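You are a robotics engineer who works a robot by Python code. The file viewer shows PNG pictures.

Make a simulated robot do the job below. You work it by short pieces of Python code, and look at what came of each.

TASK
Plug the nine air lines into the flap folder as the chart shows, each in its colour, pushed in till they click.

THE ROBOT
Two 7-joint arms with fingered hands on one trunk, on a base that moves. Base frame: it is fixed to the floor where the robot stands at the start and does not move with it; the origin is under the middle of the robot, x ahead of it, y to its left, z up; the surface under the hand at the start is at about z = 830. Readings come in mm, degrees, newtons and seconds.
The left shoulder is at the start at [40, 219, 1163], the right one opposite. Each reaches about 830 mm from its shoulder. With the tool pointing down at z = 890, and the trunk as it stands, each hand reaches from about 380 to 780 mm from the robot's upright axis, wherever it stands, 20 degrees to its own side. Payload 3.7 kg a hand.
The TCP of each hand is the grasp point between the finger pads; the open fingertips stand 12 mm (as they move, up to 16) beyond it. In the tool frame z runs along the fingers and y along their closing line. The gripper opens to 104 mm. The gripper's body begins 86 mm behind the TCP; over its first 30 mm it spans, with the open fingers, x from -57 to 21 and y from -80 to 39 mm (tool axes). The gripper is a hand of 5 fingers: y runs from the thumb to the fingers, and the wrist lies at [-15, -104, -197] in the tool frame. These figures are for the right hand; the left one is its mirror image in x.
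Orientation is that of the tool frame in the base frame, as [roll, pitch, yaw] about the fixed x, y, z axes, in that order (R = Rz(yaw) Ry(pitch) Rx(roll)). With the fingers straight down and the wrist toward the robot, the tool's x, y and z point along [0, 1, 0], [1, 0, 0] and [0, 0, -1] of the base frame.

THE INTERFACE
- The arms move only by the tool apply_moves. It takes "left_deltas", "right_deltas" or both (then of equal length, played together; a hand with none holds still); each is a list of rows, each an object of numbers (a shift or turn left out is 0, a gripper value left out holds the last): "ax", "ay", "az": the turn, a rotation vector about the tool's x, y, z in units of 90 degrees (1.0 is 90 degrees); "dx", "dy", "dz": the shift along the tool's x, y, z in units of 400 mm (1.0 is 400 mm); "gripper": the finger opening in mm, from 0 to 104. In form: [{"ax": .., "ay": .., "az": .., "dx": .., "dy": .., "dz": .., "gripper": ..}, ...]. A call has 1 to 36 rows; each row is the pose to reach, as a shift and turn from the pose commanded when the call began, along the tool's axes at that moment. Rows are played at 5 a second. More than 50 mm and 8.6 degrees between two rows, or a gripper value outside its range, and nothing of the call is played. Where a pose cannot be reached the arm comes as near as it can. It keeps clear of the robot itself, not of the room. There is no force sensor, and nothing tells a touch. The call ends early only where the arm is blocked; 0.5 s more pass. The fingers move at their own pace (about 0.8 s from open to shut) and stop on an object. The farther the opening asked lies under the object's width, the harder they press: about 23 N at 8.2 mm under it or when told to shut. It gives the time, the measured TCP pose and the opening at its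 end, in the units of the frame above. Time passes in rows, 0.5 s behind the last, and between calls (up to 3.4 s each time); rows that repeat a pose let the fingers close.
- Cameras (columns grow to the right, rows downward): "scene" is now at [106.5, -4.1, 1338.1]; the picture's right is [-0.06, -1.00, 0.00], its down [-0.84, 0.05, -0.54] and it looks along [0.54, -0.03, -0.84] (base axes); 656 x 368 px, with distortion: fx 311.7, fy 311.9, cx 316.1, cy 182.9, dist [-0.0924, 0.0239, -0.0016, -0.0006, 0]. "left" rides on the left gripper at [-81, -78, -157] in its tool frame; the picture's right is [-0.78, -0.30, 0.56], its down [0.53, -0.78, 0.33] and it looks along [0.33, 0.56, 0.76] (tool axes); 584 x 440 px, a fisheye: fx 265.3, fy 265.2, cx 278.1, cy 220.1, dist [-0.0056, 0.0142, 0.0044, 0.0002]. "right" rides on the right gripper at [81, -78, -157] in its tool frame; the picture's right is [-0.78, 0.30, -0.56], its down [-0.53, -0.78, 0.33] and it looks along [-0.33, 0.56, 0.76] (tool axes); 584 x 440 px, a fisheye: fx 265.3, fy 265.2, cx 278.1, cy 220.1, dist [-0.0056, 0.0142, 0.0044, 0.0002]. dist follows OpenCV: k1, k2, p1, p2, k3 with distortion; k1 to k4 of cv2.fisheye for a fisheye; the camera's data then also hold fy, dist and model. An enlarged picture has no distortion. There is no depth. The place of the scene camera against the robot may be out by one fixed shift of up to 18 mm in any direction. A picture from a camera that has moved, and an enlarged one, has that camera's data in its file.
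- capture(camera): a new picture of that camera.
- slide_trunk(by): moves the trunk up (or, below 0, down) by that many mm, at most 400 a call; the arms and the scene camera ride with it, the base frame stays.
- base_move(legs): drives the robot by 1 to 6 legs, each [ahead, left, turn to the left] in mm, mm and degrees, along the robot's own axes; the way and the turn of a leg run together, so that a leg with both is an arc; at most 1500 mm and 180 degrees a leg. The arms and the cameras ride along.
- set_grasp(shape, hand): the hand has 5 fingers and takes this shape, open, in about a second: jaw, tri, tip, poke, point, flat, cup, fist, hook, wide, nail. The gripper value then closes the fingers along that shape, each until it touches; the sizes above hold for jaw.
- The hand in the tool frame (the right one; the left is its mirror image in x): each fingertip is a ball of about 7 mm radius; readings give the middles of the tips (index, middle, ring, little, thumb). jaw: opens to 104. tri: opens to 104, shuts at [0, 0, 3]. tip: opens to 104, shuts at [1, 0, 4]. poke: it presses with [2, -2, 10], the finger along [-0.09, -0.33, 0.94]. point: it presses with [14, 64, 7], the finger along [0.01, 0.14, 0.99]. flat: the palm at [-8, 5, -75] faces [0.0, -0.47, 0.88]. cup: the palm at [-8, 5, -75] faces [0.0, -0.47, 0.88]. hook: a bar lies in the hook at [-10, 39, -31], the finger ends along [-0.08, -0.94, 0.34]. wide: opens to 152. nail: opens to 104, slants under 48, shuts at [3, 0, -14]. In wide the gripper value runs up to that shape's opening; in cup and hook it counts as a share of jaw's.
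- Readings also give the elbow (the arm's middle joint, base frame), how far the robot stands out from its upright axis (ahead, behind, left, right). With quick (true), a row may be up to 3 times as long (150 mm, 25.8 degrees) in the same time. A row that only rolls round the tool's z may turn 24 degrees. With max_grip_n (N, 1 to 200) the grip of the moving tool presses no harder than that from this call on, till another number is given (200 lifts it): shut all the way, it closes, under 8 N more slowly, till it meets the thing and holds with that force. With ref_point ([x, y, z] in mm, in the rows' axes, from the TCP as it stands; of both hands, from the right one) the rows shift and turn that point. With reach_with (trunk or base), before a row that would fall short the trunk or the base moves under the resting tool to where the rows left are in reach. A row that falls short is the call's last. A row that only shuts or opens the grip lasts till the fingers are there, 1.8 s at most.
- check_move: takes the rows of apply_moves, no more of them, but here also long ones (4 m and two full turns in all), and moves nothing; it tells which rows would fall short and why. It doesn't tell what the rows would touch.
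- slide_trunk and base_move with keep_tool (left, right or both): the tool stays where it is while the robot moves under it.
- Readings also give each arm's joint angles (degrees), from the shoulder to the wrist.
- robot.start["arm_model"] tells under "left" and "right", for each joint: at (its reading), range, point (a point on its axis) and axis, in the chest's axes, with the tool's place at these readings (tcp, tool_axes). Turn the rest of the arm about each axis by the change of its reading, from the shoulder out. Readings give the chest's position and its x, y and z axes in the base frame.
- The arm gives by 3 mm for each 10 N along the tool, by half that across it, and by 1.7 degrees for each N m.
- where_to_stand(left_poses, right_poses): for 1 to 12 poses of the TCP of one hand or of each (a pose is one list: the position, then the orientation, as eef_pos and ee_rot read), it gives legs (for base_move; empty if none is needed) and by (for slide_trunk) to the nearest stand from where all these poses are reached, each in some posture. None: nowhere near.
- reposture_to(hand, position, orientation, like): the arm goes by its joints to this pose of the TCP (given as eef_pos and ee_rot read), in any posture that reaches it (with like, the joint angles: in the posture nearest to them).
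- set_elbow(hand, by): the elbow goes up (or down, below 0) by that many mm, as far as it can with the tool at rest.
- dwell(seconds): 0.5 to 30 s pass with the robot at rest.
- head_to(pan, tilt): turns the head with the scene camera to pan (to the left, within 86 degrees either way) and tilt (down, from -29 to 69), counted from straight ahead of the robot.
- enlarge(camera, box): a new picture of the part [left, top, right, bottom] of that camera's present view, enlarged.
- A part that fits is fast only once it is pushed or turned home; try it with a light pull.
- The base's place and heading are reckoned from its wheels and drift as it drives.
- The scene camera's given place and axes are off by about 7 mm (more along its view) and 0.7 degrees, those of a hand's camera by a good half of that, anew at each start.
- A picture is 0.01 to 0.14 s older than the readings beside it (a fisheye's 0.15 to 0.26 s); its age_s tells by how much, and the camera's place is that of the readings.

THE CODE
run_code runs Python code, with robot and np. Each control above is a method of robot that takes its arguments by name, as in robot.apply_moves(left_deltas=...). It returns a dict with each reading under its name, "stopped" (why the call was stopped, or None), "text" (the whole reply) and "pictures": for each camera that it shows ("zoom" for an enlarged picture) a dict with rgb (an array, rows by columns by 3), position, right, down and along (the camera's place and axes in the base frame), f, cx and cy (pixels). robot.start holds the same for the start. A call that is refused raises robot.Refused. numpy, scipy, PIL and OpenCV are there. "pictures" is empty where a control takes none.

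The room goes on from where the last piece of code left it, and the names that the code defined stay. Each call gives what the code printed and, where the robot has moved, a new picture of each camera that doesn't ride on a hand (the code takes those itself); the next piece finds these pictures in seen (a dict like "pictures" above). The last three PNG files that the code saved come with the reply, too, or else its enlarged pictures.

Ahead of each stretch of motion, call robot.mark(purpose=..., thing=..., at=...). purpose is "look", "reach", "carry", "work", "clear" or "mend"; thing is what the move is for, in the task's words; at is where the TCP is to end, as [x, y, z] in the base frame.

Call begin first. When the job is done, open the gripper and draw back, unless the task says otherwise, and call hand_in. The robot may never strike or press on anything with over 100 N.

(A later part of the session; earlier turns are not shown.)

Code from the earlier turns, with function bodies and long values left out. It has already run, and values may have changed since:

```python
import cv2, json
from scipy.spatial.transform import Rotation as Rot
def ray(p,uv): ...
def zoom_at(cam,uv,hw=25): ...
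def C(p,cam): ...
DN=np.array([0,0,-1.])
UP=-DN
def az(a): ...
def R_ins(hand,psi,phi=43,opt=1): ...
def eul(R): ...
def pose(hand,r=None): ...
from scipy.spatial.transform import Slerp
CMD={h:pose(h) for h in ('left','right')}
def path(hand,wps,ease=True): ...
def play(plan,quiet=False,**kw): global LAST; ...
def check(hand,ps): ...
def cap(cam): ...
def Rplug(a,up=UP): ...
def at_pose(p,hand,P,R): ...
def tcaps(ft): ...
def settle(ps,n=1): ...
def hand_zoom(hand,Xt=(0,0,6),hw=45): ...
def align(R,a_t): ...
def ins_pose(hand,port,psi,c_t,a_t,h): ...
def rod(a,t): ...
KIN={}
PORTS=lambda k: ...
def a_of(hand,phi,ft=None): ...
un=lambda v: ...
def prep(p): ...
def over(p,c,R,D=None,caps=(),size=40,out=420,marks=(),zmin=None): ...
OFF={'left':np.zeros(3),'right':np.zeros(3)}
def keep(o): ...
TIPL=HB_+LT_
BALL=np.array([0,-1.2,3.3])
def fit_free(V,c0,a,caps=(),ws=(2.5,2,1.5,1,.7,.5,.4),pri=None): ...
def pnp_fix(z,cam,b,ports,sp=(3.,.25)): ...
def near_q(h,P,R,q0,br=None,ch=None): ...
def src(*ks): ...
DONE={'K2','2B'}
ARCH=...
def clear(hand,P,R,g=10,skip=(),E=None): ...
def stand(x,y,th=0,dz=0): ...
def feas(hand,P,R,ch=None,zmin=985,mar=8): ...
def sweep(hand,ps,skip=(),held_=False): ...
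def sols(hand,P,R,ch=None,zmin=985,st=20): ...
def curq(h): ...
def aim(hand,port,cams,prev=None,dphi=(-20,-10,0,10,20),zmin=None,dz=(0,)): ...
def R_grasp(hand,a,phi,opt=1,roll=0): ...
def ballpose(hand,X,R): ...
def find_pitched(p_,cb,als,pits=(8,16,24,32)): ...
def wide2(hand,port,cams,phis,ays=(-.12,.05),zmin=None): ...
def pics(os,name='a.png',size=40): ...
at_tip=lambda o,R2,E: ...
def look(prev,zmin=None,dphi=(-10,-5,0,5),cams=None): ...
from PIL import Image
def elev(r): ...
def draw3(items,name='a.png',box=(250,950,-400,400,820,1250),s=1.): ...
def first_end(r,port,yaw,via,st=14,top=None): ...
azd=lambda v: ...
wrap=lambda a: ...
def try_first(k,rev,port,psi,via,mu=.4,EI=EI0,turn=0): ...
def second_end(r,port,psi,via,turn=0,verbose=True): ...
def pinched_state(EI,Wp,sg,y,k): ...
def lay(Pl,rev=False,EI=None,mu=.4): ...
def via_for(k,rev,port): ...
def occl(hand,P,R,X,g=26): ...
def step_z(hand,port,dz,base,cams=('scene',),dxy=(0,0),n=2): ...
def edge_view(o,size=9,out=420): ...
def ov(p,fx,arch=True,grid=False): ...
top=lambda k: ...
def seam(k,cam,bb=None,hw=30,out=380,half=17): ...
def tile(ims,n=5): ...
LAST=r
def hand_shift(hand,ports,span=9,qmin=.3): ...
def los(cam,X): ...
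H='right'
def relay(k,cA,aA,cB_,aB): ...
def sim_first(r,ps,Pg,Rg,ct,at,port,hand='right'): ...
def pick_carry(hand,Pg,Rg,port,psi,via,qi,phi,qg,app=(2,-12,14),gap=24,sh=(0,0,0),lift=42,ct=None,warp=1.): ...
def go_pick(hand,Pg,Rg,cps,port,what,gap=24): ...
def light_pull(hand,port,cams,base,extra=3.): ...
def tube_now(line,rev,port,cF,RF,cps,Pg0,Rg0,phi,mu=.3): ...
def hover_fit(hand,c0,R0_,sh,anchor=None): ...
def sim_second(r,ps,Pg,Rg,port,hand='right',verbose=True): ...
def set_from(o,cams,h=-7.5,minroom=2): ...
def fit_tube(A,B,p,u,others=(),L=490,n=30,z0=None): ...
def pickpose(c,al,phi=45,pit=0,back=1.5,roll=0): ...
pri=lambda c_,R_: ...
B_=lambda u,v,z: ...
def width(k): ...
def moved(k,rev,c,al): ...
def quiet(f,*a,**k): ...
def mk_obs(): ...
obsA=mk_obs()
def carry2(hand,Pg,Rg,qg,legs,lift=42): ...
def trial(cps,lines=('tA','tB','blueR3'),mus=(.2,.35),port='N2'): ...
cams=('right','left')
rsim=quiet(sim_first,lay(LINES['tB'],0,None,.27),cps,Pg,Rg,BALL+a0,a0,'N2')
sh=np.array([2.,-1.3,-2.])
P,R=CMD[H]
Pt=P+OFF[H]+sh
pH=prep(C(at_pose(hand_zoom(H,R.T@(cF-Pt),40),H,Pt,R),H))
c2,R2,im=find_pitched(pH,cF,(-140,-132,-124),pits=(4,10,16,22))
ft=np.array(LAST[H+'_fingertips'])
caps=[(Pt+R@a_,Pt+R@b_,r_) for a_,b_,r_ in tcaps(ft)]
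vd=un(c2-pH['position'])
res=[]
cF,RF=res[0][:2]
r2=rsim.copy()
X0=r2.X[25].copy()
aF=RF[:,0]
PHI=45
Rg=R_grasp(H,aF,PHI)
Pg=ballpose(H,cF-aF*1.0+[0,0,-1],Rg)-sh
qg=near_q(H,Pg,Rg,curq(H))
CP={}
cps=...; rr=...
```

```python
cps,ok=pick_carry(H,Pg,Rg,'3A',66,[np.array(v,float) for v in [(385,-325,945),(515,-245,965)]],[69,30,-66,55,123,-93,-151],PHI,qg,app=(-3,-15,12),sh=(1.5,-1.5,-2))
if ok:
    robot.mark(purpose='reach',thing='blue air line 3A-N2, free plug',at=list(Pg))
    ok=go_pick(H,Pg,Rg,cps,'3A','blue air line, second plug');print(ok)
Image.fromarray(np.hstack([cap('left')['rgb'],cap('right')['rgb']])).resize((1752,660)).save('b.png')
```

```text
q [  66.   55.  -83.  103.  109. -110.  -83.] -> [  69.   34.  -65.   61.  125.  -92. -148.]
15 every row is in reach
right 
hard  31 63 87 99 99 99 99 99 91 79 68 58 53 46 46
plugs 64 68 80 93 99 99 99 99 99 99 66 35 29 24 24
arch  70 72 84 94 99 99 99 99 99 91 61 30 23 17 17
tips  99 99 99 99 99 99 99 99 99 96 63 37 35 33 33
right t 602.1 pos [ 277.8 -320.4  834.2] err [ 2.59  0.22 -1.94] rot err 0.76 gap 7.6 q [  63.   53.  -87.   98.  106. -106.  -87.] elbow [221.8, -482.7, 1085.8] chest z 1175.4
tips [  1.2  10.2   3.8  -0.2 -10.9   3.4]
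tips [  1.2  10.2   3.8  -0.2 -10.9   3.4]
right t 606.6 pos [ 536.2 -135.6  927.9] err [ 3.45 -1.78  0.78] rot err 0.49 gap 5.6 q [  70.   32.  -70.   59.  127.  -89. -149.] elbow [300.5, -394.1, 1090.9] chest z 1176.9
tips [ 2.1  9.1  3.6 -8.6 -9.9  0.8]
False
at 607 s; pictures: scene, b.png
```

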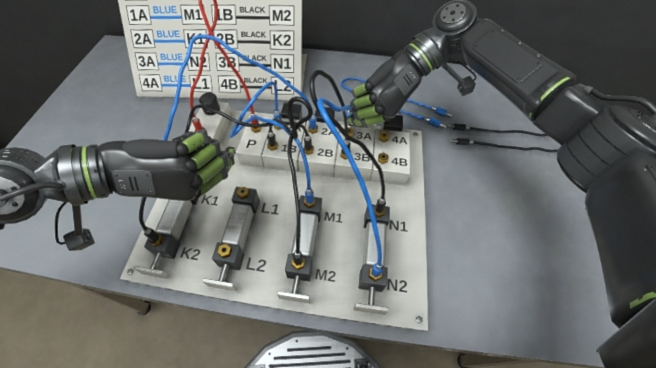

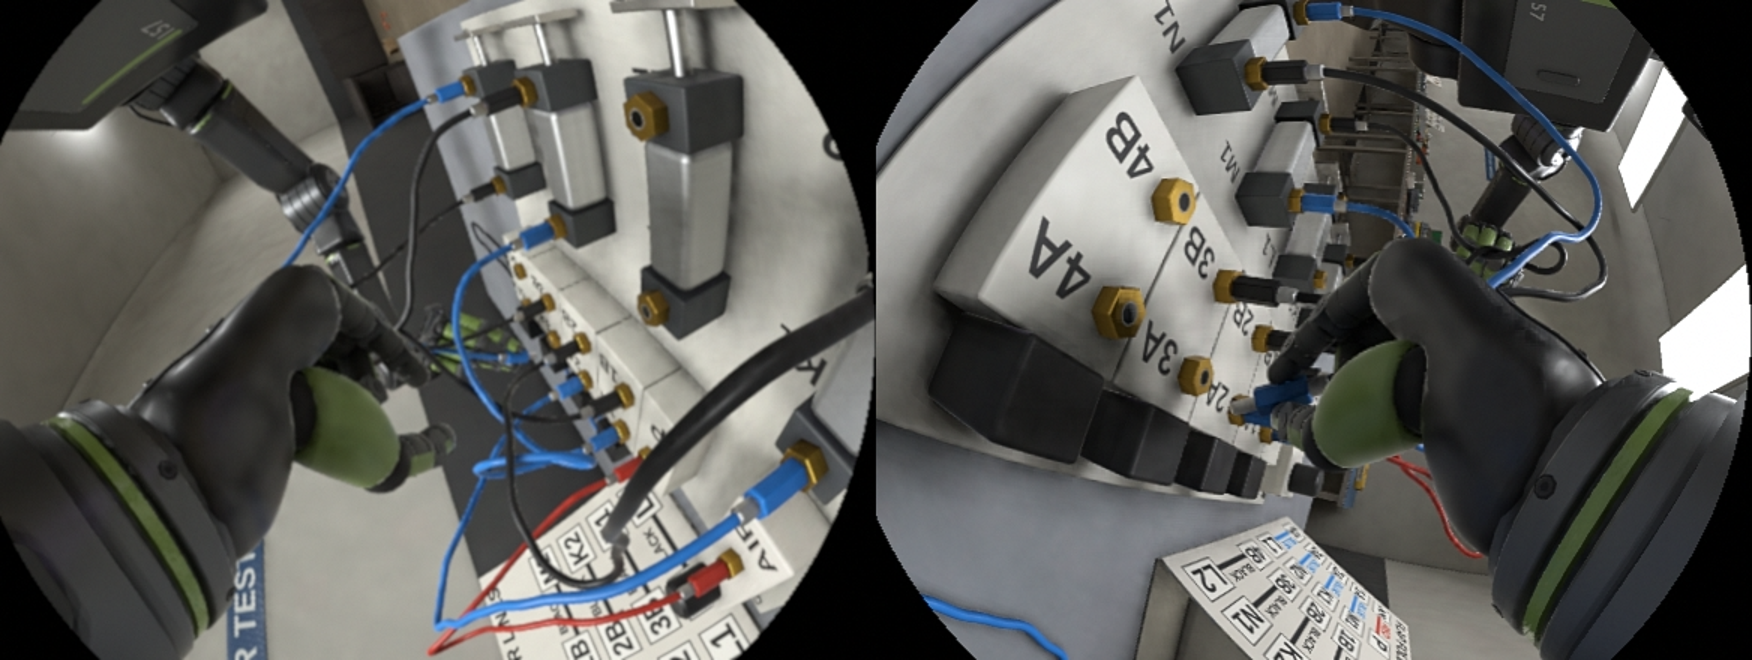

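```python
o=wide2(H,'3A',('right','left','scene'),(30,42,54,66),ays=(-.55,-.35,-.15));pics([o])
```

```text
t 606.6 tip [14.8 -1.4 21.7] uv 14.8 1.6 tilt 33.2 phi 54.2 axis [ 0.54 -0.09 -0.84] ct [-4.1 -1.7  0.7] [(103, 171), (75, 94), (5, 34)] [0.73 0.74 0.46] [ 0.9 -1.3 -2.4] [ 2.1  9.1  3.6 -8.6 -9.9  0.8]
at 608 s; pictures: a.png
```

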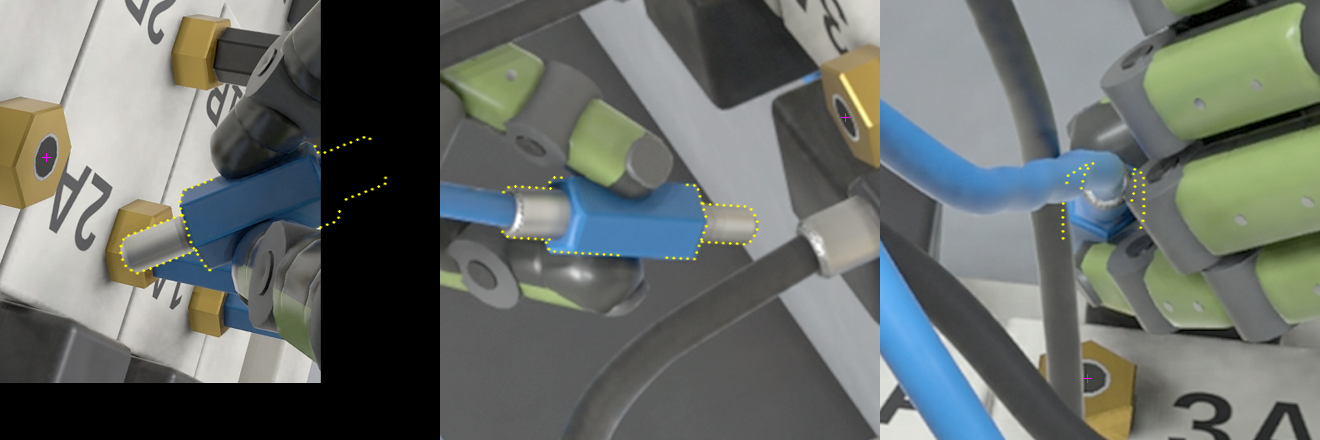

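```python
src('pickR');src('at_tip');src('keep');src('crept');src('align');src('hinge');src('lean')
R0a=align(o['R'],o['at']);print(o['at'].round(2),'psi',azd(R0a[:,2]),'pitch',np.degrees(np.arcsin(-R0a[2,2])))
for fr in(1.,.7,.5):
  Rf=Slerp([0,1],Rot.from_matrix([o['R'],R0a]))(fr).as_matrix()
  for dy in(-40,-30,-20,-10,0,10):
    R=rod(UP,np.radians(dy))@Rf;P=at_tip(o,R,np.array([0,0,3.5]))[0];P2=P-[0,0,22];W=P+R@KIN[H]['wt']
    print(fr,dy,'psi %.0f pitch %.0f'%(azd(R[:,2]),np.degrees(np.arcsin(-R[2,2]))),len(feas(H,P,R)),len(feas(H,P2,R)),np.round(clear(H,P+OFF[H]+o['sh']-[0,0,16],R)),'reach %.0f'%np.linalg.norm(W-[39,-240,1163]))
```

```text
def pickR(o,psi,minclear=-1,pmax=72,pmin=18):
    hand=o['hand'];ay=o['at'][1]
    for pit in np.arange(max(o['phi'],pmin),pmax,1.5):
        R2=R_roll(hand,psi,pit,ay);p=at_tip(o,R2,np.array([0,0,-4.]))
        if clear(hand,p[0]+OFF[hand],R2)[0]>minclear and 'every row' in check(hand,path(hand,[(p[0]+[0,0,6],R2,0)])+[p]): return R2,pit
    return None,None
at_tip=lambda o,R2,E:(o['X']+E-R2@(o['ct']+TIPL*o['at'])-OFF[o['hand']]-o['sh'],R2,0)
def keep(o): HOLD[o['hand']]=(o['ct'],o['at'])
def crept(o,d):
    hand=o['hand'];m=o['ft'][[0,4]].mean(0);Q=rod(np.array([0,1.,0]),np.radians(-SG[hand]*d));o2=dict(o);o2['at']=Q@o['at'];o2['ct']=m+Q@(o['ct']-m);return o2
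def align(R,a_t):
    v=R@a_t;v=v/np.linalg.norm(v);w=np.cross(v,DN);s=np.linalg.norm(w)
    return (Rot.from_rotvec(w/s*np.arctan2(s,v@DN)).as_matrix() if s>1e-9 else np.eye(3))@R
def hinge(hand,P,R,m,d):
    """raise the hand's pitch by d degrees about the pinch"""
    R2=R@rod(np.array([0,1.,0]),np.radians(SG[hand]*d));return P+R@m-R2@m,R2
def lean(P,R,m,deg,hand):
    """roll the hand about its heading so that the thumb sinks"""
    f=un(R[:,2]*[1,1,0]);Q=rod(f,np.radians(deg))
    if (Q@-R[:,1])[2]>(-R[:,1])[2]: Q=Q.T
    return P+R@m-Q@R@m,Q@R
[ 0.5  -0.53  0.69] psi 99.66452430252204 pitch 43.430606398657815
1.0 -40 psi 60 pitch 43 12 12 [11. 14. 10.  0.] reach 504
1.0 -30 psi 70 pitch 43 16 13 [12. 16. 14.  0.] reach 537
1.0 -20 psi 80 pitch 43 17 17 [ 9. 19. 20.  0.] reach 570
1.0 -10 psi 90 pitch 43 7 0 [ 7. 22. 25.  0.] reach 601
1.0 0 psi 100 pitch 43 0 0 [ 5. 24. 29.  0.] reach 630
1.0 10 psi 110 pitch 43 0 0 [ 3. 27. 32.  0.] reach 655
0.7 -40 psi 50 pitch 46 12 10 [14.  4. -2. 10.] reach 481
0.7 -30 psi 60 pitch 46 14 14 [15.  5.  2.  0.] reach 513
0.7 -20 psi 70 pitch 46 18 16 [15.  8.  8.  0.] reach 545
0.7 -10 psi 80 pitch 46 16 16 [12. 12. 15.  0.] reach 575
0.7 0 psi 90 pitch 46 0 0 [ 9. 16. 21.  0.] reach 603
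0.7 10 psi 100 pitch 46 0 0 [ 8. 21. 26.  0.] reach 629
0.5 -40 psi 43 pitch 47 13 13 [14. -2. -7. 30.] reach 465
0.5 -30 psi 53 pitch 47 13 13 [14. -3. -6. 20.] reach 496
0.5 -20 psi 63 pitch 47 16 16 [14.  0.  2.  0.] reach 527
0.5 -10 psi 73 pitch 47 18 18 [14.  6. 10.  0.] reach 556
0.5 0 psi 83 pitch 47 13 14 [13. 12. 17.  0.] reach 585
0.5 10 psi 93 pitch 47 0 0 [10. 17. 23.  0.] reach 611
at 608 s; pictures: none, as the robot has not moved
```

```python
keep(o);R=rod(UP,np.radians(-18))@R0a;Pa=at_tip(o,R,np.array([0,0,6.5]))[0];ps=settle(path(H,[(Pa,R,0,9)]));t=check(H,ps+[(Pa-[0,0,20],R,0)]);print(len(ps),t);sweep(H,ps)
if 'every row' in t:
    robot.mark(purpose='carry',thing='blue air line plug into port 3A',at=list(Pa-[0,0,14]));r=play({H:ps})
    o2=look(o,dphi=(-5,0,5,10,16),cams=cams);pics([o2])
```

```text
6 every row is in reach
right 
hard  43 40 37 33 30 30
plugs 24 24 25 26 27 27
arch  21 21 22 23 25 25
tips  33 33 33 33 33 33
right t 609.6 pos [ 533.7 -135.7  915.8] err [ 2.69 -2.3  -2.21] rot err 0.71 gap 5.3 q [  64.   29.  -66.   44.  143.  -92. -130.] elbow [297.5, -378.3, 1057.9] chest z 1176.5
t 609.6 tip [-0.6  1.   6.1] tilt 1.7 phi 55.2 axis [-0.01  0.03 -1.  ] ct [-4.  -1.6  0.7] [(132, 168), (70, 99)] [0.8  0.75] [ 0.7 -1.  -2.8] [ 2.5  8.3  3.8 -9.8 -8.7  1. ]
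at 610 s; pictures: scene, a.png
```

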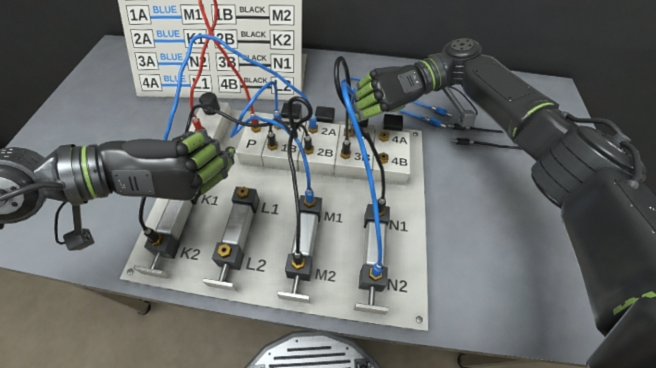

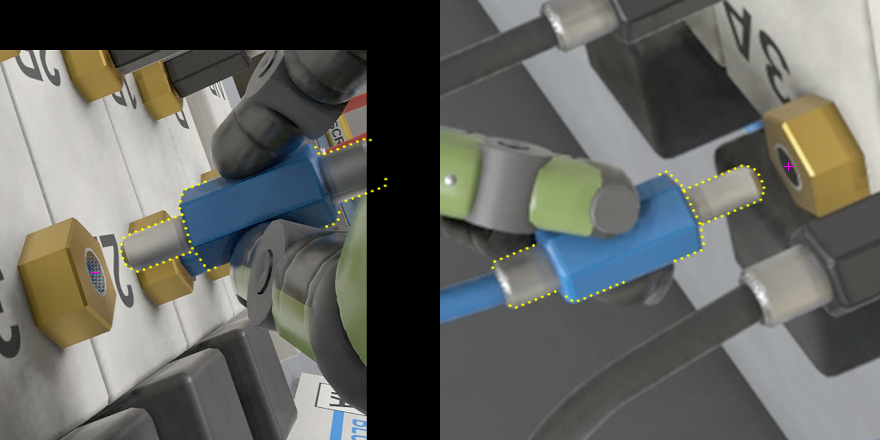

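```python
keep(o2);base=pose(H)[0]-CMD[H][0];R=CMD[H][1];T_=lambda z:at_tip(o2,R,np.array([0,0,z]))
play({H:[T_(3.),T_(2.2),T_(-.5),T_(-4),T_(-7.5)]});o3=aim(H,'3A',cams,prev=o2,zmin=PORTS('3A')[2],dz=(0,3.5,7));pics([o3])
```

```text
right t 613.2 pos [ 536.5 -135.8  902. ] err [ 4.91 -1.4  -2.43] rot err 0.71 gap 0.0 q [  63.   27.  -66.   41.  142.  -93. -133.] elbow [299.4, -366.3, 1052.7] chest z 1176.5
t 613.2 tip [ 2.4 -3.8  0.5] tilt 4.6 phi 53.9 ct [-7.1  1.7 -5.8] ay -0.60 [(13, 57), (14, 87)] q [0.73 0.73] sh [ 1.7 -0.9 -2.6] tips [  5.9 -11.9  -2.3  -6.5   5.8  -1.2] (3.4+0.2 s)
at 613 s; pictures: scene, a.png
```

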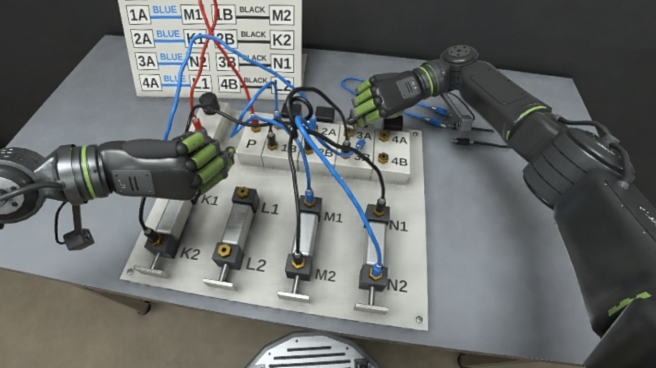

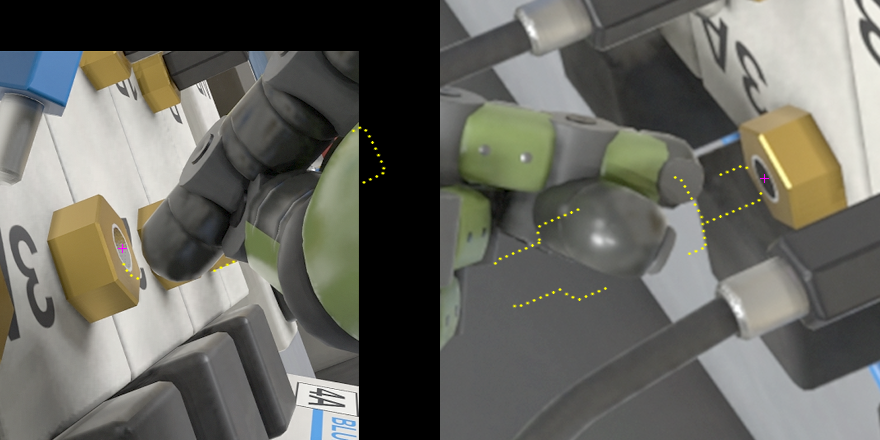

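```python
b=cap('scene');l=cap('left');r_=cap('right');zz=zoom_at('scene',(345,140),60)
Image.fromarray(cv2.resize(zz['rgb'],None,fx=2,fy=2,interpolation=cv2.INTER_CUBIC)).save('a.png')
Image.fromarray(np.hstack([l['rgb'],r_['rgb']])).resize((1752,660),Image.LANCZOS).save('b.png')
```

```text
at 613 s; pictures: a.png, b.png
```

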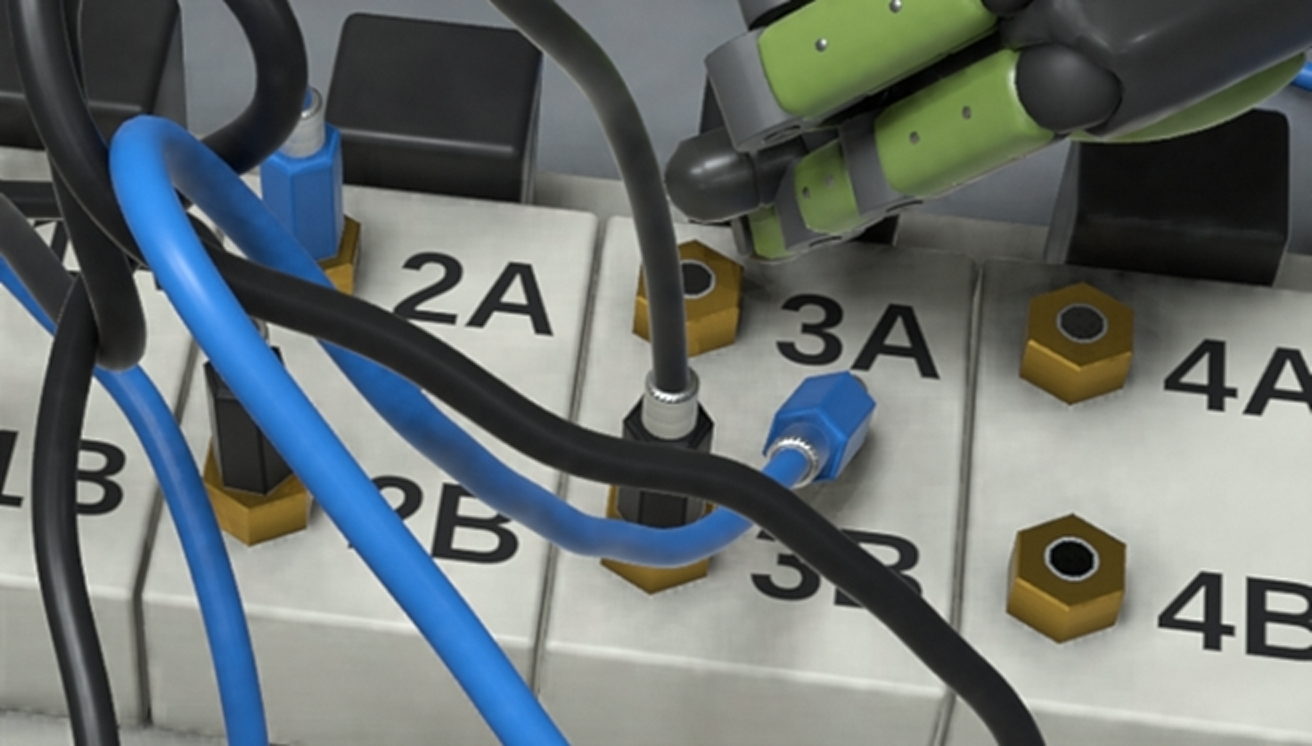

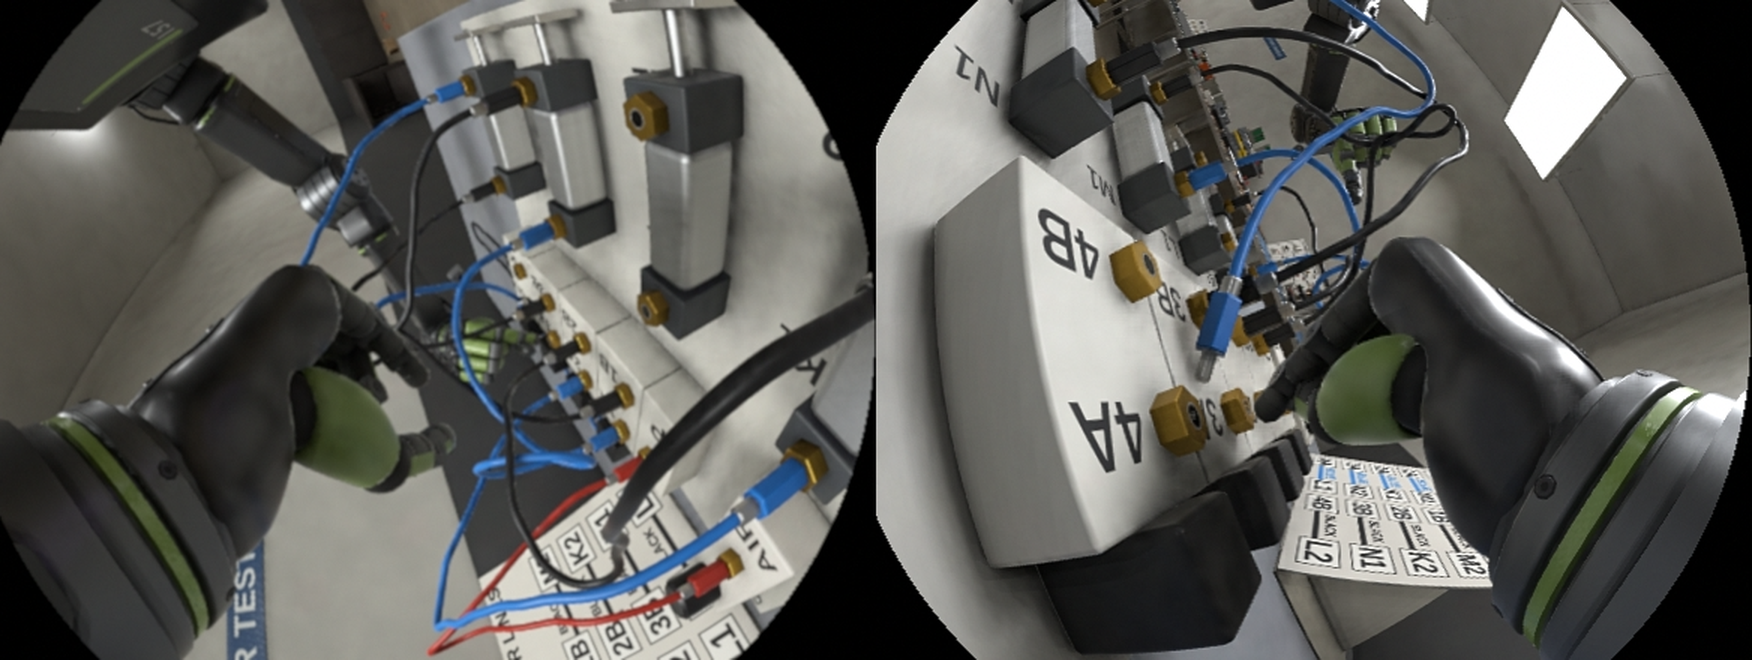

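```python
sh=hand_shift(H,['4A','4B','3A']);P,R=CMD[H];Pt=P+OFF[H]+sh
pS=prep(pnp_fix(zoom_at('scene',(360,144),40),'scene',b,('4B','4A','L2','L1')))
pR=C(at_pose(r_,H,Pt,R),H);pSf=C(b,'scene');pZ=C(zz,'scene')
def tri(p,u,q,v):
    d=ray(p,np.array(u,float));e=ray(q,np.array(v,float));A=np.array([d,-e]).T;s=np.linalg.lstsq(A,q['position']-p['position'],rcond=None)[0];X1=p['position']+s[0]*d;X2=q['position']+s[1]*e;return (X1+X2)/2,np.linalg.norm(X1-X2)
rr_=lambda u:((u[0]-876)/1.5,u[1]/1.5)
Xr,e1=tri(pZ,(797/2,460/2),pR,rr_((1236,277)));Xf,e2=tri(pZ,(836/2,405/2),pR,rr_((1212,350)));print(Xr.round(1),e1,Xf.round(1),e2)
aF=un(Xf-Xr);cF=Xr+aF*22.8
pH=prep(C(at_pose(hand_zoom(H,R.T@(cF-Pt),45),H,Pt,R),H))
res=sorted([fit_free([pS,pH],cF+aF*i,un(aF+[0,0,k]),ws=(2,1.2,.8,.5,.4)) for i in(-3,0,3) for k in(-.15,0,.15)],key=lambda x:-x[2])
for c,Rr,s_,cost in res[:3]: print(c.round(1),eul(Rr).round(1),cost,'nose',(c+Rr[:,0]*TIPL).round(1))
cF,RF=res[0][:2];Image.fromarray(np.hstack([over(v,cF,RF,out=500,size=40) for v in(pS,pH)])).save('a.png')
```

```text
[('4A', 0.41, [0.6, -1.2, -2.8]), ('4B', 0.55, [0.5, -0.9, -2.9]), ('3A', 0.68, [1.6, -0.9, -2.7])] -> [ 0.8 -1.8 -2.5]
scene tied to ['4B', '4A', 'L2', 'L1'] [ 0.03 -0.36  0.1   0.02 -0.    0.02]
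[ 477.6 -139.9  904.6] 0.11433484462967361 [ 505.1 -153.   885.2] 0.4167811258818805
[ 495.5 -147.9  891. ] [ 34.2  32.  -27. ] [(59, 72), (247, 303)] nose [ 515.9 -158.3  876.7]
[ 495.5 -147.9  891. ] [ 34.1  32.  -27. ] [(59, 72), (246, 303)] nose [ 515.9 -158.3  876.7]
[ 495.5 -147.9  891. ] [ 34.2  32.  -27. ] [(58, 72), (246, 303)] nose [ 515.9 -158.3  876.7]
at 613 s; pictures: a.png
```

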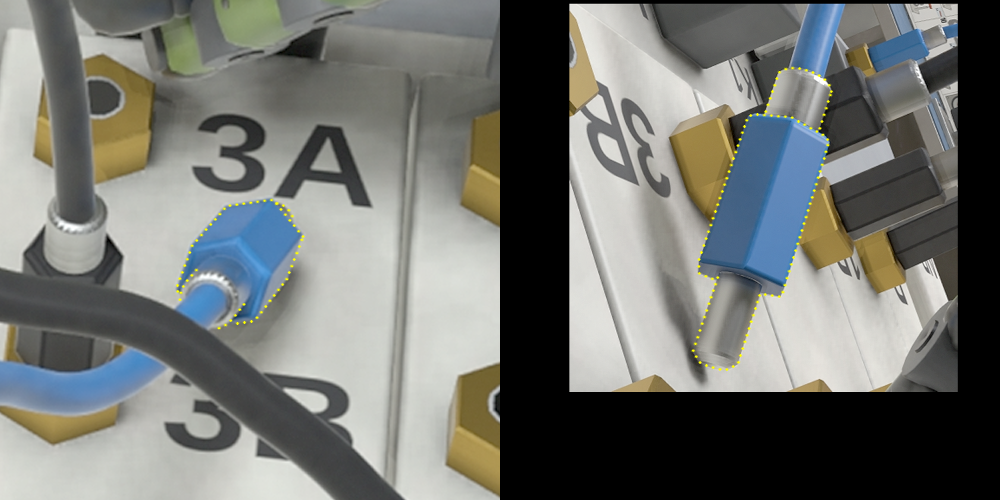

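```python
im=cv2.resize(b['rgb'][60:300,260:420],None,fx=5,fy=5,interpolation=cv2.INTER_CUBIC);im2=cv2.resize(r_['rgb'][0:240,170:420],None,fx=5,fy=5,interpolation=cv2.INTER_CUBIC)
Image.fromarray(np.hstack([im,im2[:,:1190]])).save('a.png')
```

```text
at 613 s; pictures: a.png
```

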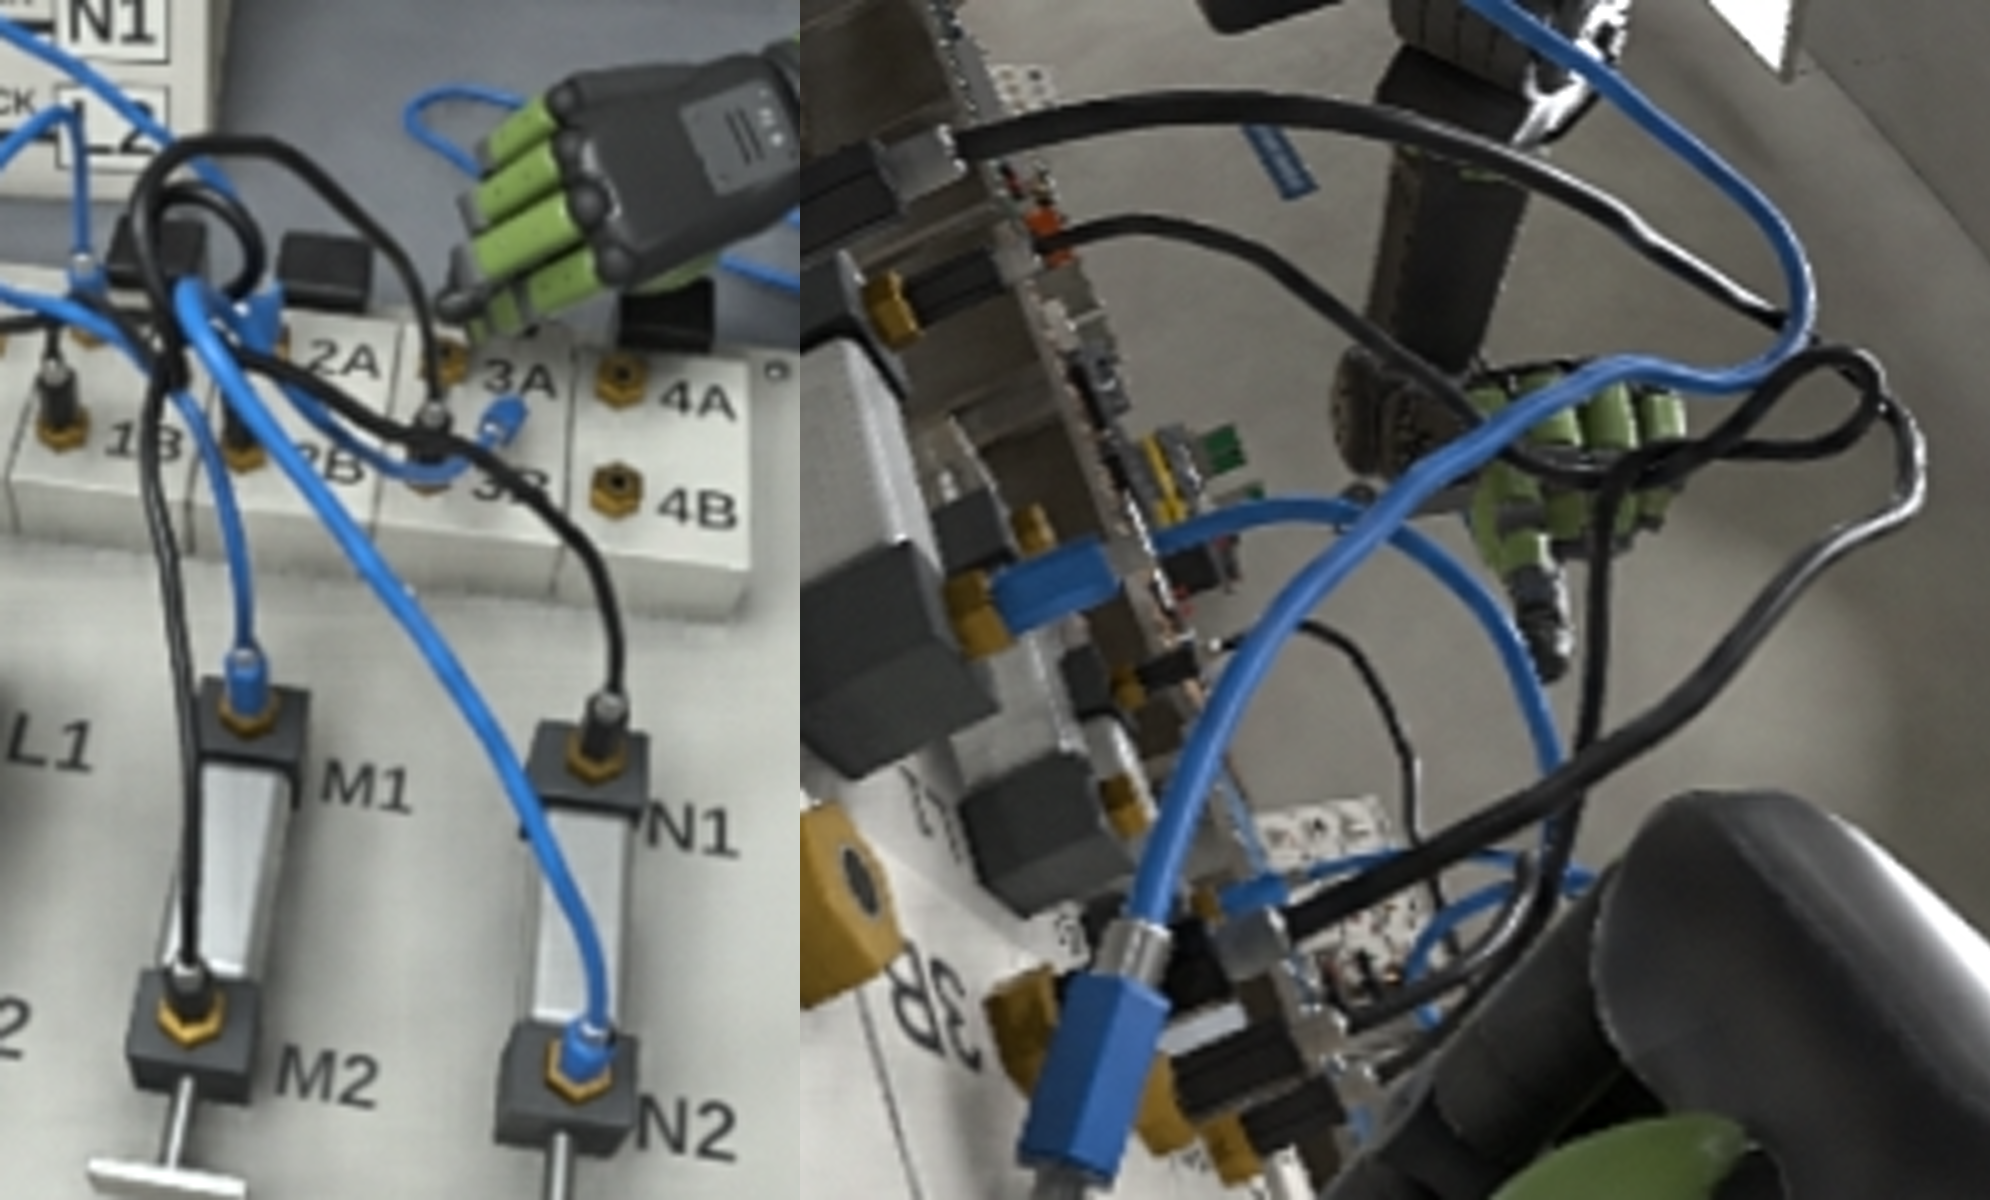

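```python
uS=lambda L:np.array([(260+x/5-.4,60+y/5-.4) for x,y in L]);uR=lambda L:np.array([(170+(x-800)/5-.4,y/5-.4) for x,y in L])
ARCH['3B']=fit_tube(top('N1'),top('3B'),pSf,uS([(610,700),(612,610),(575,535),(490,455),(400,425),(310,380),(240,352),(180,320),(145,250),(150,185),(195,148),(270,145),(345,205),(410,280),(432,350),(435,410)]),[(pR,uR([(970,140),(1100,112),(1250,103),(1420,130),(1600,210),(1760,310),(1880,380),(1918,450),(1895,510),(1800,575),(1700,690),(1570,780),(1400,865),(1290,915)]))],z0=150)
BL=fit_tube(top('N2'),cF-RF[:,0]*22.8,pSf,uS([(593,1035),(597,975),(555,865),(480,710),(400,600),(300,470),(230,380),(188,310),(190,285),(225,320),(290,395),(350,450),(410,475),(460,462),(495,432)]),[(pR,uR([(1490,5),(1620,90),(1740,190),(1800,280),(1790,355),(1720,382),(1620,372),(1520,415),(1420,485),(1300,605),(1210,730),(1165,850),(1150,915)]))],z0=120)
DONE.add('N2');ARCH['blue']=BL[:-14]
aF=RF[:,0];ST=[(-1,-19,0),(100,0,0),(100,0,15),(105,0,22),(80,-100,15),(60,-200,20)]
for phi in(25,35,45,55,65):
  for roll in(0,15,30):
    R=R_grasp(H,aF,phi,roll=roll);P=ballpose(H,cF-aF,R)
    print('phi',phi,'roll',roll,'z',R[:,2].round(2),'y',R[:,1].round(2),np.round(clear(H,P+OFF[H],R,22)),[len(feas(H,P,R,stand(*s))) for s in ST])
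ARCH.pop('blue')
for pit in(40,55,68):
  for psi in(90,105,120,135):
    a_=a_of(H,pit);P,R=ins_pose(H,'3A',psi,BALL+a_,a_,0);print('ins',pit,psi,np.round(clear(H,P,R)),[len(feas(H,P,R,stand(*s))) for s in ST])
```

```text
len 490 cost 52.2 [[358, -161, 922], [362, -151, 965], [373, -129, 1003], [376, -96, 1032], [374, -60, 1060], [371, -30, 1092], [407, -35, 1102], [435, -60, 1077], [449, -82, 1041], [466, -99, 1003], [477, -111, 961]]
len 496 cost 51.5 [[251, -138, 922], [259, -127, 965], [278, -111, 1002], [302, -91, 1035], [323, -67, 1066], [349, -42, 1091], [386, -37, 1076], [391, -57, 1037], [399, -80, 999], [418, -100, 963], [445, -117, 932], [475, -137, 906]]
phi 25 roll 0 z [-0.11  0.06 -0.99] y [-0.45 -0.89  0.  ] [17.  8. 13.  0.] [4, 3, 3, 3, 5, 3]
phi 25 roll 15 z [ 0.01  0.26 -0.97] y [-0.56 -0.8  -0.22] [10. 11. 18.  0.] [4, 4, 5, 6, 9, 11]
phi 25 roll 30 z [ 0.15  0.43 -0.89] y [-0.63 -0.65 -0.42] [ 3. 14. 21.  0.] [6, 6, 12, 13, 12, 12]
phi 35 roll 0 z [ 0.05 -0.02 -1.  ] y [-0.45 -0.89  0.  ] [17.  5. -7. 35.] [3, 4, 6, 4, 8, 5]
phi 35 roll 15 z [ 0.16  0.16 -0.97] y [-0.56 -0.8  -0.22] [10.  8.  7.  0.] [5, 8, 6, 8, 8, 10]
phi 35 roll 30 z [ 0.28  0.31 -0.91] y [-0.63 -0.65 -0.42] [ 3. 11. 17.  0.] [6, 12, 12, 12, 12, 14]
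phi 45 roll 0 z [ 0.2  -0.1  -0.97] y [-0.45 -0.89  0.  ] [ 17.   1. -15.  85.] [3, 6, 6, 4, 6, 6]
phi 45 roll 15 z [ 0.3   0.05 -0.95] y [-0.56 -0.8  -0.22] [ 10.   4. -16. 110.] [5, 10, 6, 6, 10, 10]
phi 45 roll 30 z [ 0.41  0.19 -0.89] y [-0.63 -0.65 -0.42] [4. 7. 1. 0.] [12, 10, 8, 0, 10, 12]
phi 55 roll 0 z [ 0.35 -0.18 -0.92] y [-0.45 -0.89  0.  ] [ 16.  -2. -18. 195.] [6, 6, 4, 4, 6, 6]
phi 55 roll 15 z [ 0.43 -0.05 -0.9 ] y [-0.56 -0.8  -0.22] [ 10.  -0. -40. 275.] [8, 8, 6, 6, 8, 8]
phi 55 roll 30 z [ 0.51  0.06 -0.86] y [-0.63 -0.65 -0.42] [  5.   3. -23. 225.] [12, 10, 8, 0, 10, 12]
phi 65 roll 0 z [ 0.49 -0.25 -0.84] y [-0.45 -0.89  0.  ] [ 14.  -4. -23. 270.] [4, 6, 4, 2, 6, 4]
phi 65 roll 15 z [ 0.54 -0.15 -0.83] y [-0.56 -0.8  -0.22] [  9.  -5. -27. 515.] [8, 8, 6, 4, 8, 6]
phi 65 roll 30 z [ 0.61 -0.07 -0.79] y [-0.63 -0.65 -0.42] [  6.  -1. -55. 500.] [10, 10, 6, 0, 10, 10]
ins 40 90 [30. 26. 32.  0.] [0, 8, 11, 14, 13, 14]
ins 40 105 [30. 33. 39.  0.] [0, 4, 4, 6, 7, 11]
ins 40 120 [30. 40. 46.  0.] [0, 0, 3, 6, 3, 4]
ins 40 135 [30. 46. 52.  0.] [0, 0, 0, 2, 0, 0]
ins 55 90 [34. 25. 28.  0.] [0, 11, 12, 18, 13, 15]
ins 55 105 [34. 31. 33.  0.] [0, 5, 7, 14, 10, 12]
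ins 55 120 [34. 37. 41.  0.] [0, 2, 3, 6, 4, 4]
ins 55 135 [35. 43. 48.  0.] [0, 0, 1, 2, 2, 0]
ins 68 90 [37. 23. 21.  0.] [0, 11, 12, 17, 14, 14]
ins 68 105 [36. 28. 20.  0.] [0, 5, 7, 11, 11, 11]
ins 68 120 [37. 34. 24.  0.] [0, 3, 3, 5, 5, 6]
ins 68 135 [37. 40. 31.  0.] [0, 2, 2, 3, 3, 2]
at 613 s; pictures: none, as the robot has not moved
```

```python
print([j['range'] for j in robot.start['arm_model']['right']['joints']] if 'joints' in robot.start['arm_model']['right'] else robot.start['arm_model']['right'])
def tilted(psi,phi,tilt,taz,h=3,port='3A',hand=H):
    """hand pose with the plug (phi in the pinch) leaning by tilt, its top toward azimuth taz; tip h above the port"""
    a_=a_of(hand,phi);R=rod(az(taz+90),np.radians(tilt))@align(R_ins(hand,psi),a_);return PORTS(port)+[0,0,h]-R@(BALL+a_*(TIPL+1)),R
for s in[(105,0,22),(100,-60,25)]:
    print('STAND',s)
    for phi,roll in((40,10),):
        R=R_grasp(H,aF,phi,roll=roll);P=ballpose(H,cF-aF,R);print('grasp');sols(H,P,R,stand(*s),st=15)
    for psi,phi,tl in((105,40,22),(120,40,22),(135,40,22),(120,40,0),(105,40,0)):
        P,R=tilted(psi,phi,tl,165);print('ins',psi,phi,tl,(R@a_of(H,phi)).round(2),np.round(clear(H,P,R)));sols(H,P,R,stand(*s),st=20)
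```

```text
{'at': [93.54, 37.07, -68.85, 127.17, 68.32, -104.99, 82.27], 'range': [[-66.0, 170.0], [-23.0, 147.0], [-147.0, 147.0], [2.0, 144.0], [-164.0, 164.0], [-115.0, 115.0], [-172.0, 172.0]], 'point': [[37.6, -151.1, 0.6], [37.6, -219.6, 0.6], [113.3, -277.0, 5.4], [300.9, -395.9, 24.6], [315.2, -306.9, 56.9], [304.8, -116.3, 113.7], [338.0, -116.3, 69.9]], 'axis': [[0.0, -1.0, -0.0004], [0.0638, 0.0004, -0.998], [0.7963, -0.6028, 0.0507], [-0.2766, -0.2883, 0.9167], [-0.0523, 0.957, 0.2852], [0.7895, -0.1352, 0.5987], [0.6042, 0.0003, -0.7968]], 'slides': [False, False, False, False, False, False, False], 'tcp': [409.8, -101.3, -83.2], 'tool_axes': [[0.0004, 1.0, 0.0006], [1.0, -0.0004, 0.003], [0.003, 0.0006, -1.0]]}
STAND (105, 0, 22)
grasp
   [  84.   57.  -98.  127.   91. -109. -141.] [ 492. -356. 1145.]
   [ 105.   53. -123.  127.   96.  -95. -142.] [ 500. -338. 1211.]
   [ 84.  57. -98. 127. -89. 109.  39.] [ 492. -356. 1145.]
   [ 105.   53. -123.  127.  -84.   95.   38.] [ 500. -338. 1211.]
ins 105 40 22 [ 0.36 -0.1  -0.93] [35. 21. 26.  0.]
   [  28.   69.  -27.  109.  111.  -99. -160.] [ 400. -432. 1067.]
   [ 111.  -14.  128.  109. -118.  -90.   88.] [ 472.  -22. 1272.]
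   [ 28.  69. -27. 109. -69.  99.  20.] [ 400. -432. 1067.]
   [ 74.  78. -84. 109. -58.  84.  12.] [ 412. -443. 1147.]
   [-53. 109.  32. 109. -45.  71.   2.] [ 427. -425. 1225.]
   [111. -14. 128. 109.  62.  90. -92.] [ 472.  -22. 1272.]
   [-41. 124.   8. 109. -28.  61. -13.] [ 443. -381. 1293.]
   [-40. 140.  -5. 109.  -7.  56. -32.] [ 457. -317. 1341.]
ins 120 40 22 [ 0.36 -0.1  -0.93] [36. 27. 32.  0.]
   [-49. 129.  18. 104. 147. -71. 165.] [ 467. -352. 1290.]
   [ 81.  70. -90. 104. -60.  95.   7.] [ 447. -413. 1149.]
   [ 117.   64. -137.  104.  -48.   82.   -2.] [ 458. -395. 1225.]
   [-49. 129.  18. 104. -33.  71. -15.] [ 467. -352. 1290.]
ins 135 40 22 [ 0.36 -0.1  -0.93] [37. 33. 38.  0.]
   [-55. 135.  25. 100. 141. -80. 162.] [ 488. -318. 1286.]
   [ 84.  62. -93. 100. -63. 105.   2.] [ 476. -380. 1150.]
   [ 111.   57. -130.  100.  -52.   91.   -7.] [ 484. -361. 1223.]
   [-55. 135.  25. 100. -39.  80. -18.] [ 488. -318. 1286.]
ins 120 40 0 [ 0. -0. -1.] [33. 40. 46.  0.]
   [  96.   59. -121.   81.  -35.  102.  -12.] [ 486. -366. 1176.]
ins 105 40 0 [ 0. -0. -1.] [33. 33. 39.  0.]
   [ 66.  69. -79.  87. -43. 100.   6.] [ 443. -412. 1118.]
   [ 100.   66. -126.   87.  -30.   92.   -5.] [ 461. -399. 1182.]
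   [-58. 137.   5.  87.  -0.  84. -32.] [ 495. -311. 1277.]
STAND (100, -60, 25)
grasp
   [  85.   49.  -98.  122.   95. -107. -134.] [ 523. -355. 1145.]
   [ 102.   45. -119.  122.  101.  -94. -136.] [ 528. -337. 1209.]
   [ 115.   37. -136.  122.  107.  -81. -140.] [ 522. -306. 1268.]
   [ 85.  49. -98. 122. -85. 107.  46.] [ 523. -355. 1145.]
   [ 102.   45. -119.  122.  -79.   94.   44.] [ 528. -337. 1209.]
   [ 115.   37. -136.  122.  -72.   81.   40.] [ 522. -306. 1268.]
ins 105 40 22 [ 0.36 -0.1  -0.93] [35. 21. 26.  0.]
   [  37.   67.  -38.  110.  111.  -93. -153.] [ 435. -462. 1069.]
   [  80.   74.  -91.  110.  122.  -78. -161.] [ 449. -470. 1150.]
   [ 37.  67. -38. 110. -69.  93.  27.] [ 435. -462. 1069.]
   [ 80.  74. -91. 110. -57.  78.  19.] [ 449. -470. 1150.]
   [-58. 114.  37. 110. -43.  65.   8.] [ 462. -449. 1229.]
   [-45. 128.  13. 110. -24.  55.  -9.] [ 471. -402. 1296.]
ins 120 40 22 [ 0.36 -0.1  -0.93] [36. 27. 32.  0.]
   [  51.   61.  -51.  104.  111. -105. -160.] [ 467. -428. 1073.]
   [ 51.  61. -51. 104. -69. 105.  20.] [ 467. -428. 1073.]
   [ 83.  66. -93. 104. -58.  90.  13.] [ 480. -435. 1151.]
   [ 114.   59. -133.  104.  -46.   77.    3.] [ 488. -415. 1227.]
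   [-52. 133.  22. 104. -30.  67. -10.] [ 491. -370. 1292.]
ins 135 40 22 [ 0.36 -0.1  -0.93] [37. 33. 38.  0.]
   [ 85.  58. -94.  98. -61. 101.   7.] [ 504. -397. 1151.]
   [ 109.   52. -127.   98.  -49.   88.   -2.] [ 510. -377. 1223.]
   [-58. 139.  29.  98. -35.  78. -13.] [ 508. -334. 1285.]
ins 120 40 0 [ 0. -0. -1.] [33. 40. 46.  0.]
   [ 73.  59. -86.  82. -44. 105.   3.] [ 495. -405. 1117.]
   [  96.   56. -121.   82.  -32.   97.   -8.] [ 508. -390. 1178.]
ins 105 40 0 [ 0. -0. -1.] [33. 33. 39.  0.]
   [  42.   60.  -44.   89.  127. -104. -159.] [ 453. -435. 1053.]
   [ 42.  60. -44.  89. -53. 104.  21.] [ 453. -435. 1053.]
   [ 69.  67. -83.  89. -41.  93.  11.] [ 469. -443. 1120.]
   [ 100.   63. -126.   89.  -27.   85.   -1.] [ 486. -427. 1185.]
   [-58. 140.   7.  89.   5.  80. -30.] [ 510. -333. 1281.]
at 613 s; pictures: none, as the robot has not moved
```

```python
ARCH['blue']=BL[:-14]
for phi,roll in((30,12),(30,20),(35,15)):
    R=R_grasp(H,aF,phi,roll=roll);P=ballpose(H,cF+aF*.5,R);print('grasp',phi,roll,np.round(clear(H,P+OFF[H],R,22)));sols(H,P,R,st=15)
ARCH.pop('blue')
for psi,phi,tl in((75,30,22),(85,30,22),(95,30,22),(70,30,0),(78,30,0)):
    P,R=tilted(psi,phi,tl,168,h=0 if tl else -14);print('ins',psi,phi,tl,np.round(clear(H,P,R)));sols(H,P,R,st=20,zmin=960)
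print(curq(H))
```

```text
grasp 30 12 [11. 10. 15.  0.]
   [  91.   17. -106.   73.  -83.  102.   -3.] [ 347. -314. 1177.]
   [  99.   13. -120.   73.  -71.   93.   -5.] [ 347. -297. 1217.]
   [ 106.    8. -134.   73.  -59.   85.   -9.] [ 345. -272. 1251.]
grasp 30 20 [ 7. 12. 19.  0.]
   [ 83.  23. -91.  78. -92. 105.   2.] [ 335. -346. 1139.]
   [  93.   22. -107.   78.  -80.   95.    1.] [ 339. -339. 1185.]
   [ 101.   18. -122.   78.  -69.   86.   -1.] [ 340. -321. 1227.]
   [ 109.   12. -135.   78.  -57.   77.   -6.] [ 338. -294. 1264.]
grasp 35 15 [10.  9.  8.  0.]
   [ 83.  20. -92.  78. -96. 109.   5.] [ 340. -330. 1137.]
   [  92.   18. -107.   78.  -85.   99.    5.] [ 344. -323. 1183.]
   [ 101.   15. -121.   78.  -74.   89.    3.] [ 345. -305. 1225.]
   [ 108.    9. -135.   78.  -62.   80.   -1.] [ 342. -277. 1262.]
ins 75 30 22 [21. 10. 21.  0.]
   [ 44.  22. -22.  71. -91. 103.  11.] [ 256. -354.  978.]
   [ 51.  32. -41.  71. -75.  91.   9.] [ 260. -397. 1014.]
   [ 62.  39. -64.  71. -59.  80.   5.] [ 268. -425. 1062.]
   [ 76.  41. -90.  71. -41.  70.  -4.] [ 281. -434. 1116.]
   [  90.   39. -116.   71.  -21.   64.  -15.] [ 296. -425. 1169.]
   [ 101.   32. -139.   71.    1.   62.  -28.] [ 311. -397. 1215.]
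ins 85 30 22 [24. 15. 24.  0.]
   [  89.   33. -114.   62.  155.  -76.  164.] [ 313. -398. 1165.]
   [ 57.  27. -44.  62. -78. 101.   3.] [ 286. -373. 1030.]
   [ 66.  33. -66.  62. -61.  91.  -1.] [ 292. -398. 1072.]
   [ 77.  35. -90.  62. -44.  82.  -7.] [ 302. -406. 1118.]
   [  89.   33. -114.   62.  -25.   76.  -16.] [ 313. -398. 1165.]
   [  99.   27. -136.   62.   -6.   73.  -27.] [ 324. -374. 1206.]
ins 95 30 22 [26. 19. 28.  0.]
   [  88.   26. -112.   52.  150.  -88.  160.] [ 329. -365. 1160.]
   [  96.  -15.  132.   52. -102. -108.  118.] [ 347. -171. 1194.]
   [ 70.  26. -67.  52. -65. 101.  -8.] [ 314. -364. 1083.]
   [ 79.  28. -89.  52. -48.  94. -13.] [ 321. -372. 1121.]
   [  88.   26. -112.   52.  -30.   88.  -20.] [ 329. -365. 1160.]
   [  96.   22. -133.   52.  -12.   85.  -28.] [ 336. -346. 1193.]
   [ 96. -15. 132.  52.  78. 108. -62.] [ 347. -171. 1194.]
ins 70 30 0 [15. 18. 27.  0.]
   [  51.   18.  -22.   49.   95. -108. -163.] [ 285. -331. 1000.]
   [  55.   25.  -42.   49.  113. -100. -165.] [ 287. -361. 1023.]
   [ 51.  18. -22.  49. -85. 108.  17.] [ 285. -331. 1000.]
   [ 55.  25. -42.  49. -67. 100.  15.] [ 287. -361. 1023.]
   [ 63.  29. -63.  49. -50.  93.  11.] [ 294. -381. 1054.]
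   [ 71.  32. -86.  49. -32.  87.   4.] [ 303. -390. 1089.]
   [  81.   31. -109.   49.  -13.   84.   -4.] [ 315. -385. 1125.]
   [  88.   26. -131.   49.    6.   83.  -12.] [ 327. -369. 1156.]
ins 78 30 0 [14. 22. 32.  0.]
   [ 67.  22. -63.  34. -53. 105.   2.] [ 317. -341. 1065.]
   [ 72.  23. -85.  34. -35. 100.  -2.] [ 323. -347. 1088.]
   [  78.   23. -106.   34.  -17.   98.   -7.] [ 330. -345. 1111.]
   [  84.   20. -128.   34.    1.   97.  -13.] [ 337. -335. 1131.]
[  63.4   27.2  -65.6   40.6  142.1  -93.  -132.6]
at 613 s; pictures: none, as the robot has not moved
```

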